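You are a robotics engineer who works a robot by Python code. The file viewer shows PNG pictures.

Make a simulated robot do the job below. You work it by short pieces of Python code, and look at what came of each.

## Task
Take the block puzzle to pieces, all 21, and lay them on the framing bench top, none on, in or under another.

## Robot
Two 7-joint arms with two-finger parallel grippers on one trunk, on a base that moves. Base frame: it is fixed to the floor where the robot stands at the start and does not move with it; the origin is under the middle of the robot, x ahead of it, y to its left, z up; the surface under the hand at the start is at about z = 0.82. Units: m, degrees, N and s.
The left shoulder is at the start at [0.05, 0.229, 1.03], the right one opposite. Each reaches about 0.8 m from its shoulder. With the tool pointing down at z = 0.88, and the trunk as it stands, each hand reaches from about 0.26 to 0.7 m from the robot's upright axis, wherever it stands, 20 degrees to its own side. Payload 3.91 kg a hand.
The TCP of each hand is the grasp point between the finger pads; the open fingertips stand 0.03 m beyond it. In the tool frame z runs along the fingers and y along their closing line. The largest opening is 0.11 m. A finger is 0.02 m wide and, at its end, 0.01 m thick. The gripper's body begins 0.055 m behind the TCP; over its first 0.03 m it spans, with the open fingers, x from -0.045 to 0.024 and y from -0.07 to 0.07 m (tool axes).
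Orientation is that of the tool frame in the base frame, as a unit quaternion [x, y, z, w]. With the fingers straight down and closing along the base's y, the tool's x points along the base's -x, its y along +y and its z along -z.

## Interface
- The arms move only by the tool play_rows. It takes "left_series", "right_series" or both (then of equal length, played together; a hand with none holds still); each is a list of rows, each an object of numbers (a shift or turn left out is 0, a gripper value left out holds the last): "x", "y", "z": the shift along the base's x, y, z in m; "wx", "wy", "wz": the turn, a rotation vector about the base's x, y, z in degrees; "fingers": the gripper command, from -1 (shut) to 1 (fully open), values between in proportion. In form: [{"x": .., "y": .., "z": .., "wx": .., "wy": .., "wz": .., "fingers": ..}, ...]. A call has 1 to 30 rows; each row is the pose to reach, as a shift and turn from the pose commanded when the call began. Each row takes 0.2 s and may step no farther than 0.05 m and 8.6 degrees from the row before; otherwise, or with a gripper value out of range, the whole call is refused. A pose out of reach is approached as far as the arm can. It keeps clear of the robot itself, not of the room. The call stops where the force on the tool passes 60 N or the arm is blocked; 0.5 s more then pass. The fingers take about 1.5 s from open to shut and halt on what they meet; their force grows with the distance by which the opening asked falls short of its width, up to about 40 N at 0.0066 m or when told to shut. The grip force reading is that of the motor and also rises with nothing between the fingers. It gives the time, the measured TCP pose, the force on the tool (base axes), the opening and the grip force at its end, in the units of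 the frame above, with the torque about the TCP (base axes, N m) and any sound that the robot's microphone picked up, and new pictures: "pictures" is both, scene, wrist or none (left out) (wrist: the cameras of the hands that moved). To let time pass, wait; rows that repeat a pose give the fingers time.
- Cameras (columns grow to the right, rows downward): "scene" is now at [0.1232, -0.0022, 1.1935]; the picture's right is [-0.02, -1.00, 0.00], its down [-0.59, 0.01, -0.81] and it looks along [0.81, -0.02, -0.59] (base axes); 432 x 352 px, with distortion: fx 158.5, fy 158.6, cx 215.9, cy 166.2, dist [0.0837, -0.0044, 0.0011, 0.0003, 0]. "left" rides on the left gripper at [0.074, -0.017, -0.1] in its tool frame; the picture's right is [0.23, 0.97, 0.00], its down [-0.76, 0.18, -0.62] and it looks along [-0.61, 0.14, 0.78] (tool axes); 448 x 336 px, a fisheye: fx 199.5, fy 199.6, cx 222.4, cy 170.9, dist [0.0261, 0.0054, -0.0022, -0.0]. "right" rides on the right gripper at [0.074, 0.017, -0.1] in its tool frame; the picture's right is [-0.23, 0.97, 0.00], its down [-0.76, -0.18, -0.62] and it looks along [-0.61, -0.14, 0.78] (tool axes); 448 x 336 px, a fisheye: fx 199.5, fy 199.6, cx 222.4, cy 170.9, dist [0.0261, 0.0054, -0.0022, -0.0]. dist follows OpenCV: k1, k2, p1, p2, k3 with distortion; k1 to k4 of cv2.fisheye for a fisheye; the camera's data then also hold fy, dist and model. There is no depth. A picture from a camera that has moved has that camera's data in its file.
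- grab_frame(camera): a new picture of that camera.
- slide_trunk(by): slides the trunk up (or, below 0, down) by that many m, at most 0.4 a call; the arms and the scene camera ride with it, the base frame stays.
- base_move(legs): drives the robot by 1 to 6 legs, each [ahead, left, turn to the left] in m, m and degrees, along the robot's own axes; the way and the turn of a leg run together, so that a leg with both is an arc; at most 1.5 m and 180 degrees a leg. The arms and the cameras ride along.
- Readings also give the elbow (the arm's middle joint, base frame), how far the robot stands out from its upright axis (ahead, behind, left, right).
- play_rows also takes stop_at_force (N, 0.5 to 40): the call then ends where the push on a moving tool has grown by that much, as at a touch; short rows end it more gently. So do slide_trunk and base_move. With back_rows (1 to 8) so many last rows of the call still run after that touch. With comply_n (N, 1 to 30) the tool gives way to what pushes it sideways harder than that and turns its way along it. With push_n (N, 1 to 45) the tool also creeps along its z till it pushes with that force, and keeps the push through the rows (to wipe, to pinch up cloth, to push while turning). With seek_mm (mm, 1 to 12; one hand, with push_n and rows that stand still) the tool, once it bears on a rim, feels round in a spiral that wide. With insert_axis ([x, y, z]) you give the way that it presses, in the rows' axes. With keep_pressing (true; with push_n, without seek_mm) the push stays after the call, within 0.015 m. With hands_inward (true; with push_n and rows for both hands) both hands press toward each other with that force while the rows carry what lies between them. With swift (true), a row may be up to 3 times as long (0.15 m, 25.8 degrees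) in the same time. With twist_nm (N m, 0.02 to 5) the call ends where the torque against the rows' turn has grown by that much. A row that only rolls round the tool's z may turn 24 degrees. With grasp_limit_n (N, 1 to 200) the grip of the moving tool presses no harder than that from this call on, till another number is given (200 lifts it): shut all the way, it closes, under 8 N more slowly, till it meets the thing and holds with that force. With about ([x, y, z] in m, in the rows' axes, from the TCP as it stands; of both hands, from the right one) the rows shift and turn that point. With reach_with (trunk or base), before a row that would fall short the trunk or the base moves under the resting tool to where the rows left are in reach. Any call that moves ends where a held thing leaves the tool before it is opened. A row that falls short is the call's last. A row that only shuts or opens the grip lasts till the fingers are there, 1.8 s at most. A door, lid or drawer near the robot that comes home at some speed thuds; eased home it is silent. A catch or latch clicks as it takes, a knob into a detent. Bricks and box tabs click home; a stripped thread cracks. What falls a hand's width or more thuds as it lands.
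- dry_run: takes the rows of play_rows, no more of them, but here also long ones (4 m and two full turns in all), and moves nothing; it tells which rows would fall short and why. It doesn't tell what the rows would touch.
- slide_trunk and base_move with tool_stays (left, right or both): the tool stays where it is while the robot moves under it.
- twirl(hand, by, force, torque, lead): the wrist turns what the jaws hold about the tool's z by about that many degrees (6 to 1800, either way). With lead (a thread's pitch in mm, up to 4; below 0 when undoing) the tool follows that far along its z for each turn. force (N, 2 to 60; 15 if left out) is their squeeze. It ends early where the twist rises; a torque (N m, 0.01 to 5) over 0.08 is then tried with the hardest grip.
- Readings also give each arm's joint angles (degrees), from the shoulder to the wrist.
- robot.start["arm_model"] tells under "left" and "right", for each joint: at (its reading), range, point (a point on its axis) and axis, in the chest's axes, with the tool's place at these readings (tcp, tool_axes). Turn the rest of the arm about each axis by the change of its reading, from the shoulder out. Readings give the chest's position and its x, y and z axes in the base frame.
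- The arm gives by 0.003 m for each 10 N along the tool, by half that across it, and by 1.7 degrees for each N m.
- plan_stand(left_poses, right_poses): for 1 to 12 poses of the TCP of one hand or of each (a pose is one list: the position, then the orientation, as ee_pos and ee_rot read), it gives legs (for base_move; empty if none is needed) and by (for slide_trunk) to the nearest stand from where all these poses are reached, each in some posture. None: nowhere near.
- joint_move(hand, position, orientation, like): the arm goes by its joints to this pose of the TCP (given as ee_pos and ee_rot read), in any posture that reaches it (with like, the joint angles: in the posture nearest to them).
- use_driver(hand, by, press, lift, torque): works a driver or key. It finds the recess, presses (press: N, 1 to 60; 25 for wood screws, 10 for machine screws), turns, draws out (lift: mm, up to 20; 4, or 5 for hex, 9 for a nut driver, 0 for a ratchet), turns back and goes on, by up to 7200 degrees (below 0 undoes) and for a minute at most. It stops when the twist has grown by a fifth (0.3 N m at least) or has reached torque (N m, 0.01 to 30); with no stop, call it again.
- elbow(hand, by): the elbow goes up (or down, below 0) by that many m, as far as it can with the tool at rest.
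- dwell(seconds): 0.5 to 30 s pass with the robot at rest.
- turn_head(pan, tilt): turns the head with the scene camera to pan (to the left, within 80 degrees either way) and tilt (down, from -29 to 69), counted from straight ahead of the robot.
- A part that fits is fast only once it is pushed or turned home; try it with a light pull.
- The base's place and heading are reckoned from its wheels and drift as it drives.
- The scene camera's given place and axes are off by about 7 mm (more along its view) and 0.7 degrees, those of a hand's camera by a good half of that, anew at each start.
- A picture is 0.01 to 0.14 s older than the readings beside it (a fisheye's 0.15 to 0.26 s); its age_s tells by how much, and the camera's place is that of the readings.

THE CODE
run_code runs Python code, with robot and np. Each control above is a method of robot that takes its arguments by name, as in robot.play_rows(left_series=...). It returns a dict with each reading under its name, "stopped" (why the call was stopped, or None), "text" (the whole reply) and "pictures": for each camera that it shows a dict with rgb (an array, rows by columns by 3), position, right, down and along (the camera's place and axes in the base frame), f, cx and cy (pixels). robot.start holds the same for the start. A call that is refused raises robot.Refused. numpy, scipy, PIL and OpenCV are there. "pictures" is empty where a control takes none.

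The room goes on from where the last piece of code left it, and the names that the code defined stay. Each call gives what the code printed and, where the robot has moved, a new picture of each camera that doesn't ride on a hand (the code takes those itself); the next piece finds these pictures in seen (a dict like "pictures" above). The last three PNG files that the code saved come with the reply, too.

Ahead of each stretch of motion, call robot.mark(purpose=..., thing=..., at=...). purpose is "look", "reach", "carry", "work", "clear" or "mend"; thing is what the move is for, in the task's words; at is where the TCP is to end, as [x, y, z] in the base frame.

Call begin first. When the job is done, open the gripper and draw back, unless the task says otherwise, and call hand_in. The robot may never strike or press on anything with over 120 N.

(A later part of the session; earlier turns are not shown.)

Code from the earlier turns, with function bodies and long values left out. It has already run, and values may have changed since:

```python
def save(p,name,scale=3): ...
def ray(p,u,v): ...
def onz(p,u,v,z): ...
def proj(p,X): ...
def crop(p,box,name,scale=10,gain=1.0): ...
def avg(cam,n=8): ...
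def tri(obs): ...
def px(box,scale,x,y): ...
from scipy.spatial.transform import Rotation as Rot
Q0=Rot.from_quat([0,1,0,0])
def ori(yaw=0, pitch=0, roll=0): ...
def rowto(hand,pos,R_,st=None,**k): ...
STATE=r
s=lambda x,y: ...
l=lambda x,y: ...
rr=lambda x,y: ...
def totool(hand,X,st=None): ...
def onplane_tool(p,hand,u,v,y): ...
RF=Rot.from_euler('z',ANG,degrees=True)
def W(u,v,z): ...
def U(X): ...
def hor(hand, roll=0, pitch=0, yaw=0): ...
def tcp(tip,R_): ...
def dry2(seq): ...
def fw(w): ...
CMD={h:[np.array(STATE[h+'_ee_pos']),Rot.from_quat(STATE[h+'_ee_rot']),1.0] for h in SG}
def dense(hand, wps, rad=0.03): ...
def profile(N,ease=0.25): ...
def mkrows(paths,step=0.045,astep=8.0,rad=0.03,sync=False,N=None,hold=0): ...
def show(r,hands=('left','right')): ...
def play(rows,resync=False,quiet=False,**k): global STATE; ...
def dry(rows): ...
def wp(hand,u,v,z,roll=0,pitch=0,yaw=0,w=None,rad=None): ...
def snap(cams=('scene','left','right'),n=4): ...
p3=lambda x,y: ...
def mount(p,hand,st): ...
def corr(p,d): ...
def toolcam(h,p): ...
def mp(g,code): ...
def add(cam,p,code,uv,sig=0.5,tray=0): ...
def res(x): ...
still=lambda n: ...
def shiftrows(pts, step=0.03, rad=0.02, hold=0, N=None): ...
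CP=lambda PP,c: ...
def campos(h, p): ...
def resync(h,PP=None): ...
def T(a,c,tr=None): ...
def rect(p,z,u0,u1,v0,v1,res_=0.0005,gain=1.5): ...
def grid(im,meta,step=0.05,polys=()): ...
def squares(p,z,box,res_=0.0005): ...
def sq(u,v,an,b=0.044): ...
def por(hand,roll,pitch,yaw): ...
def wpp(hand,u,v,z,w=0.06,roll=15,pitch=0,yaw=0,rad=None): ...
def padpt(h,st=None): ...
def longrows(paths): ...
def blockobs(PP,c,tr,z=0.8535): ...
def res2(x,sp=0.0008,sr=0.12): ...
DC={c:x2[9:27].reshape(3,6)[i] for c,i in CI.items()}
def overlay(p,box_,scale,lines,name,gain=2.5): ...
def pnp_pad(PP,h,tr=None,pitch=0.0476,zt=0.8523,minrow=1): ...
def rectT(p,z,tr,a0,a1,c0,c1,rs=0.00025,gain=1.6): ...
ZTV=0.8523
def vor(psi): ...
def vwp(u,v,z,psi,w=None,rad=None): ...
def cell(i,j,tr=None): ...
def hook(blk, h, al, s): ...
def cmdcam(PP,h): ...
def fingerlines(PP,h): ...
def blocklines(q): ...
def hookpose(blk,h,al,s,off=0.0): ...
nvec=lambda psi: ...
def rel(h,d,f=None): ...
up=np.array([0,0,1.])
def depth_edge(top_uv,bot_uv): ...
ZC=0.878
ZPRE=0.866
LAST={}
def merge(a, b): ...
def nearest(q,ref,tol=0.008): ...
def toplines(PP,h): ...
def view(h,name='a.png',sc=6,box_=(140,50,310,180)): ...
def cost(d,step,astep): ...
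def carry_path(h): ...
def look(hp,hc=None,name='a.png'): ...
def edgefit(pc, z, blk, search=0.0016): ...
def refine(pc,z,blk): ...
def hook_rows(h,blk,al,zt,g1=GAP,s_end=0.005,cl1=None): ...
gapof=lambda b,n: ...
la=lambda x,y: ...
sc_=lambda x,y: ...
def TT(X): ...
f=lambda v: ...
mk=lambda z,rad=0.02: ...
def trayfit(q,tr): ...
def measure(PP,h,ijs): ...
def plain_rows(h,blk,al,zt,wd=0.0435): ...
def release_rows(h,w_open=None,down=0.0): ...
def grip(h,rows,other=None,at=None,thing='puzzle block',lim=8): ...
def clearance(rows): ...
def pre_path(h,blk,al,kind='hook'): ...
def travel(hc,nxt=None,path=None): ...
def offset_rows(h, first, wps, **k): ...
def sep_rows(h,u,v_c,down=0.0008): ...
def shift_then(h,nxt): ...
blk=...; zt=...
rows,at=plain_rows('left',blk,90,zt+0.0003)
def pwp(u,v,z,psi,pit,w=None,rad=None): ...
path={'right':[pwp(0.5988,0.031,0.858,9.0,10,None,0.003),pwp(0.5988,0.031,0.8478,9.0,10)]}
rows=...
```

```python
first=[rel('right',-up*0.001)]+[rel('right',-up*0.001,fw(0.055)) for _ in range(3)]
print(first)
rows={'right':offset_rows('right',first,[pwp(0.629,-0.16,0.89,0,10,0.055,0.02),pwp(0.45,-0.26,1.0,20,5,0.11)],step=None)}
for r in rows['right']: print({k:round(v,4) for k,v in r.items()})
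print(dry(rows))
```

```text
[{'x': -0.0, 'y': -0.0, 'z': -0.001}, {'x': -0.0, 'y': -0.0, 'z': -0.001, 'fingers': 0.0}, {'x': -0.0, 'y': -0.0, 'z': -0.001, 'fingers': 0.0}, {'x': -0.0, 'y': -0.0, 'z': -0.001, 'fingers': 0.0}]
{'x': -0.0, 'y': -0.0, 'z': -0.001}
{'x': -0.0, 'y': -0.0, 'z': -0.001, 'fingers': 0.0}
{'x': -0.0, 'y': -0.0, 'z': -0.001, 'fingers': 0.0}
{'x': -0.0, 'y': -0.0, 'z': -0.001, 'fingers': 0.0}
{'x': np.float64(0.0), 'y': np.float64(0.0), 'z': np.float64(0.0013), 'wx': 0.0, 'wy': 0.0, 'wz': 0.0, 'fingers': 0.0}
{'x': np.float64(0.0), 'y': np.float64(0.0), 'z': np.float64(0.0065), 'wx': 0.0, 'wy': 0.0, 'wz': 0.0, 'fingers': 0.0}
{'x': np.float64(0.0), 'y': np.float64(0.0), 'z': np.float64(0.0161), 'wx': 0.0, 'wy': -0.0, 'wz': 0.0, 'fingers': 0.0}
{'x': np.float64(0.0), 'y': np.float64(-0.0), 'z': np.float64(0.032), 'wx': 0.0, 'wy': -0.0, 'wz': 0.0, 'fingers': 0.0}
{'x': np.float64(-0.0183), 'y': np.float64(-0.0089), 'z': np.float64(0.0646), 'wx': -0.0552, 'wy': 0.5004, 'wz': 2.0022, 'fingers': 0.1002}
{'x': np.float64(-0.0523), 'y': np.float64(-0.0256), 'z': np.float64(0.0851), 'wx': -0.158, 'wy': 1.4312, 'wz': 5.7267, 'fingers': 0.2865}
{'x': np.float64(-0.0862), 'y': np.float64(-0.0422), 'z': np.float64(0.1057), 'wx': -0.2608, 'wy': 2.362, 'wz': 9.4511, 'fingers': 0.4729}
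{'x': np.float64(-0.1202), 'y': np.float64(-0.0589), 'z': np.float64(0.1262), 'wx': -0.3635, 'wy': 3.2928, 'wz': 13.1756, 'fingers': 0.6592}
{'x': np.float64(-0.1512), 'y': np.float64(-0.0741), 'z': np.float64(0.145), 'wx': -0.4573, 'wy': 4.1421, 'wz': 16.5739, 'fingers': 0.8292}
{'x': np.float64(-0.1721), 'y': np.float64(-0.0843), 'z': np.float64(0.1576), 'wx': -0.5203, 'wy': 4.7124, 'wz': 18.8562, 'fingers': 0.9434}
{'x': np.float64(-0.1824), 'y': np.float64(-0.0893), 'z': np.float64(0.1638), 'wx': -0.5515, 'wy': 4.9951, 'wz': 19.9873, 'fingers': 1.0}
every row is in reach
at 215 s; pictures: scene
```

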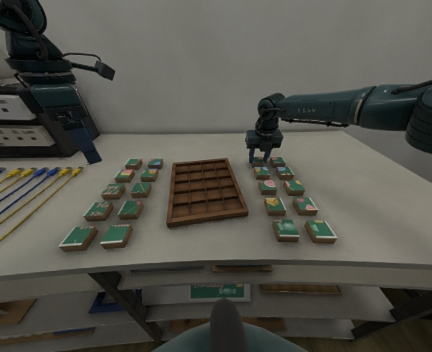

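```python
endp=pwp(0.45,-0.26,1.0,20,5,0.11)[0]
robot.mark(purpose="clear", thing="last puzzle block", at=[float(x) for x in endp])
r=play(rows)
print(r['text'])
```

```text
right tip [ 0.4516 -0.2602  0.9969] F [-0.3 -0.2  0.8] w 0.1099 g 0.0 err [ 1.5 -0.3 -3.1] 0.25 [135.4, 51.3, -115.7, 98.7, -64.0, 92.6, 23.3]
t 218.2 stopped None ["right joints allow a turn about the tool's z of: [160.0, -200.0]"]
time_s: 218.2
left_ee_pos: [0.5888, 0.3793, 1.0303]
left_ee_rot: [0.872, -0.49, 0.0, -0.001]
left_wrist_force: [-0.3, 0.4, -0.4]
left_ft_torque: [0.0, 0.02, 0.01]
left_width: 0.1091
left_gripper_force: 0.1
left_joint angles: [126.9, 50.4, -105.8, 93.3, -66.3, 101.8, -13.4]
left_elbow: [0.3712, 0.5729, 1.1483]
right_ee_pos: [0.5539, -0.1591, 1.0268]
right_ee_rot: [0.989, 0.14, 0.044, -0.005]
right_wrist_force: [-0.3, -0.2, 0.8]
right_ft_torque: [0.02, 0.02, 0.0]
right_width: 0.1099
right_gripper_force: 0.0
right_joint angles: [135.4, 51.3, -115.7, 98.7, -64.0, 92.6, 23.3]
right_elbow: [0.2975, -0.3386, 1.1664]
right joints allow a turn about the tool's z of: [160.0, -200.0]
trunk travel left (down, up): [-0.248, 0.255]
robot x, y, heading: [0.1226, 0.1304, -3.1]
stands out: [0.537, 0.295, 0.524, 0.531]
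chest position: [0.1226, 0.1321, 1.0272]
chest axes: [[0.9984, -0.0563, 0.0], [0.0563, 0.9984, 0.0001], [0.0, -0.0001, 1.0]]
head pan, tilt: [-1.3, 36.2]
stops so far: 1
at 218 s; pictures: scene
```

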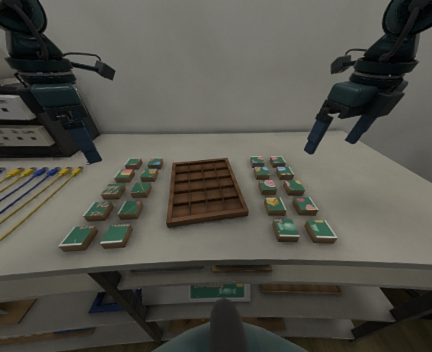

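```python
from PIL import Image
Sx=corr(avg('scene',3),DC['scene']); im,meta=rect(Sx,0.8405,0.27,0.70,-0.33,0.42,0.00075); Image.fromarray(im).save('b.png')
for c in ('left','right'):
    p=robot.grab_frame(camera=c)['pictures'][c]
    Image.fromarray(p['rgb']).resize((1120,840),Image.LANCZOS).save(c+'_end.png')
```

```text
at 218 s; pictures: b.png, left_end.png, right_end.png
```

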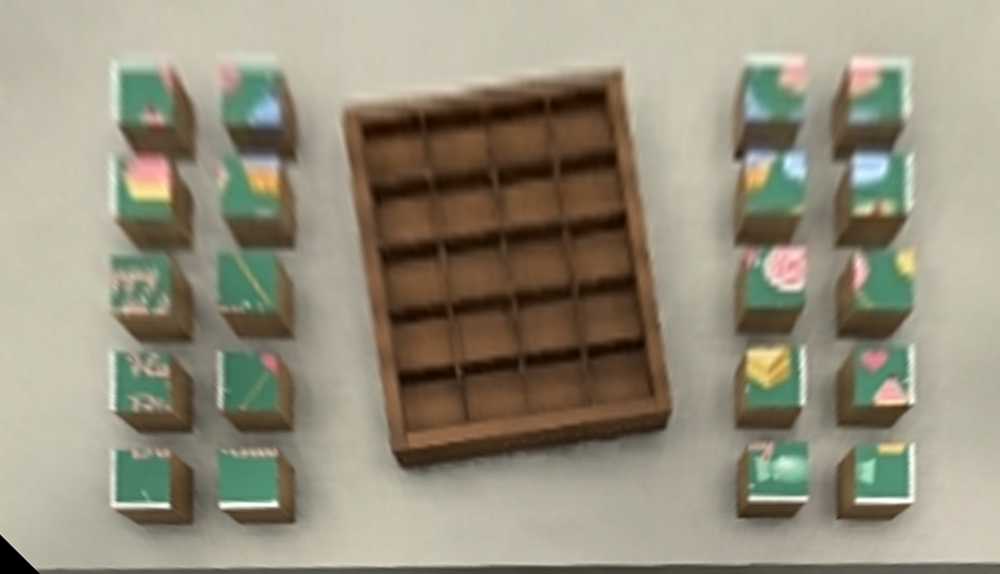

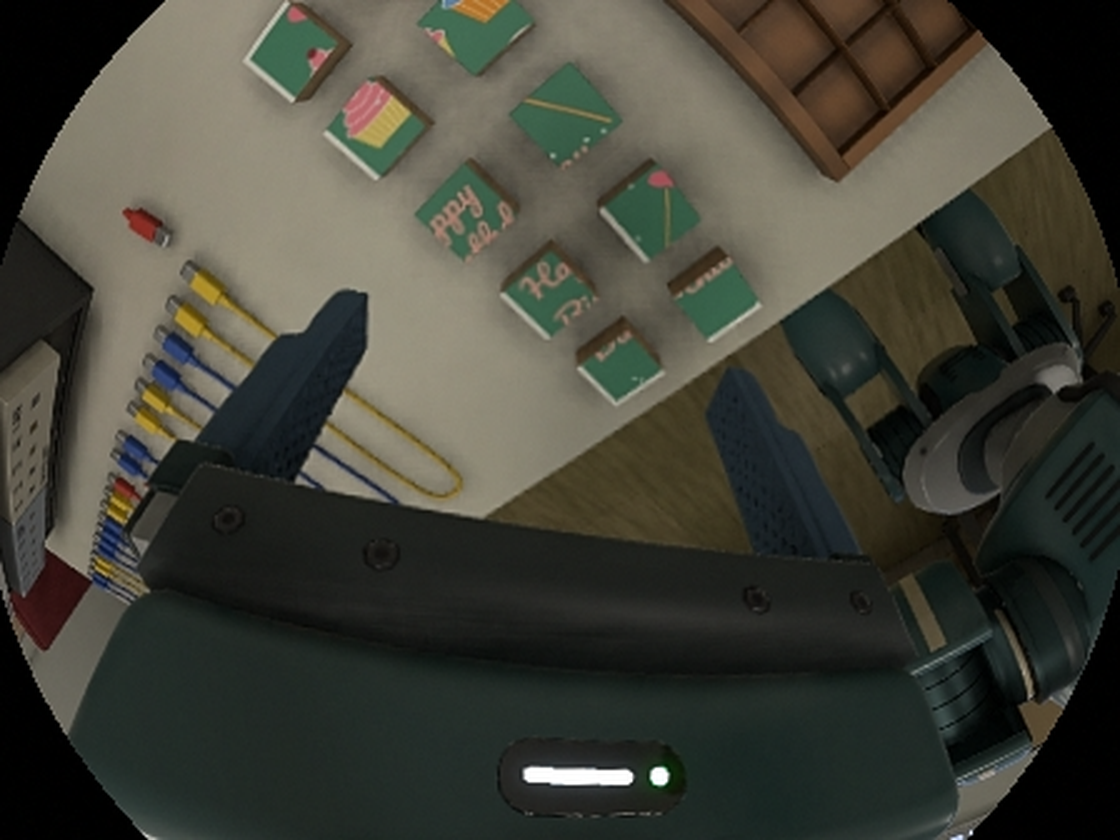

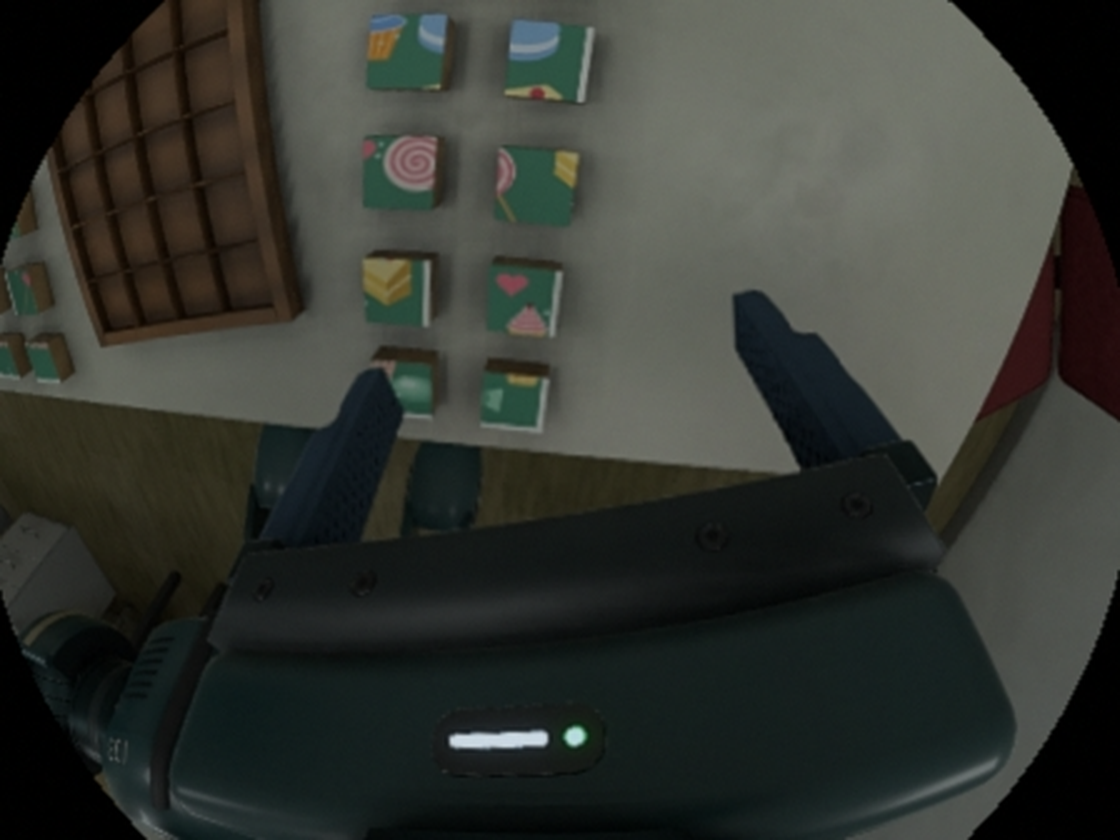

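Request:
hand_in()

```text
Handed in.
```

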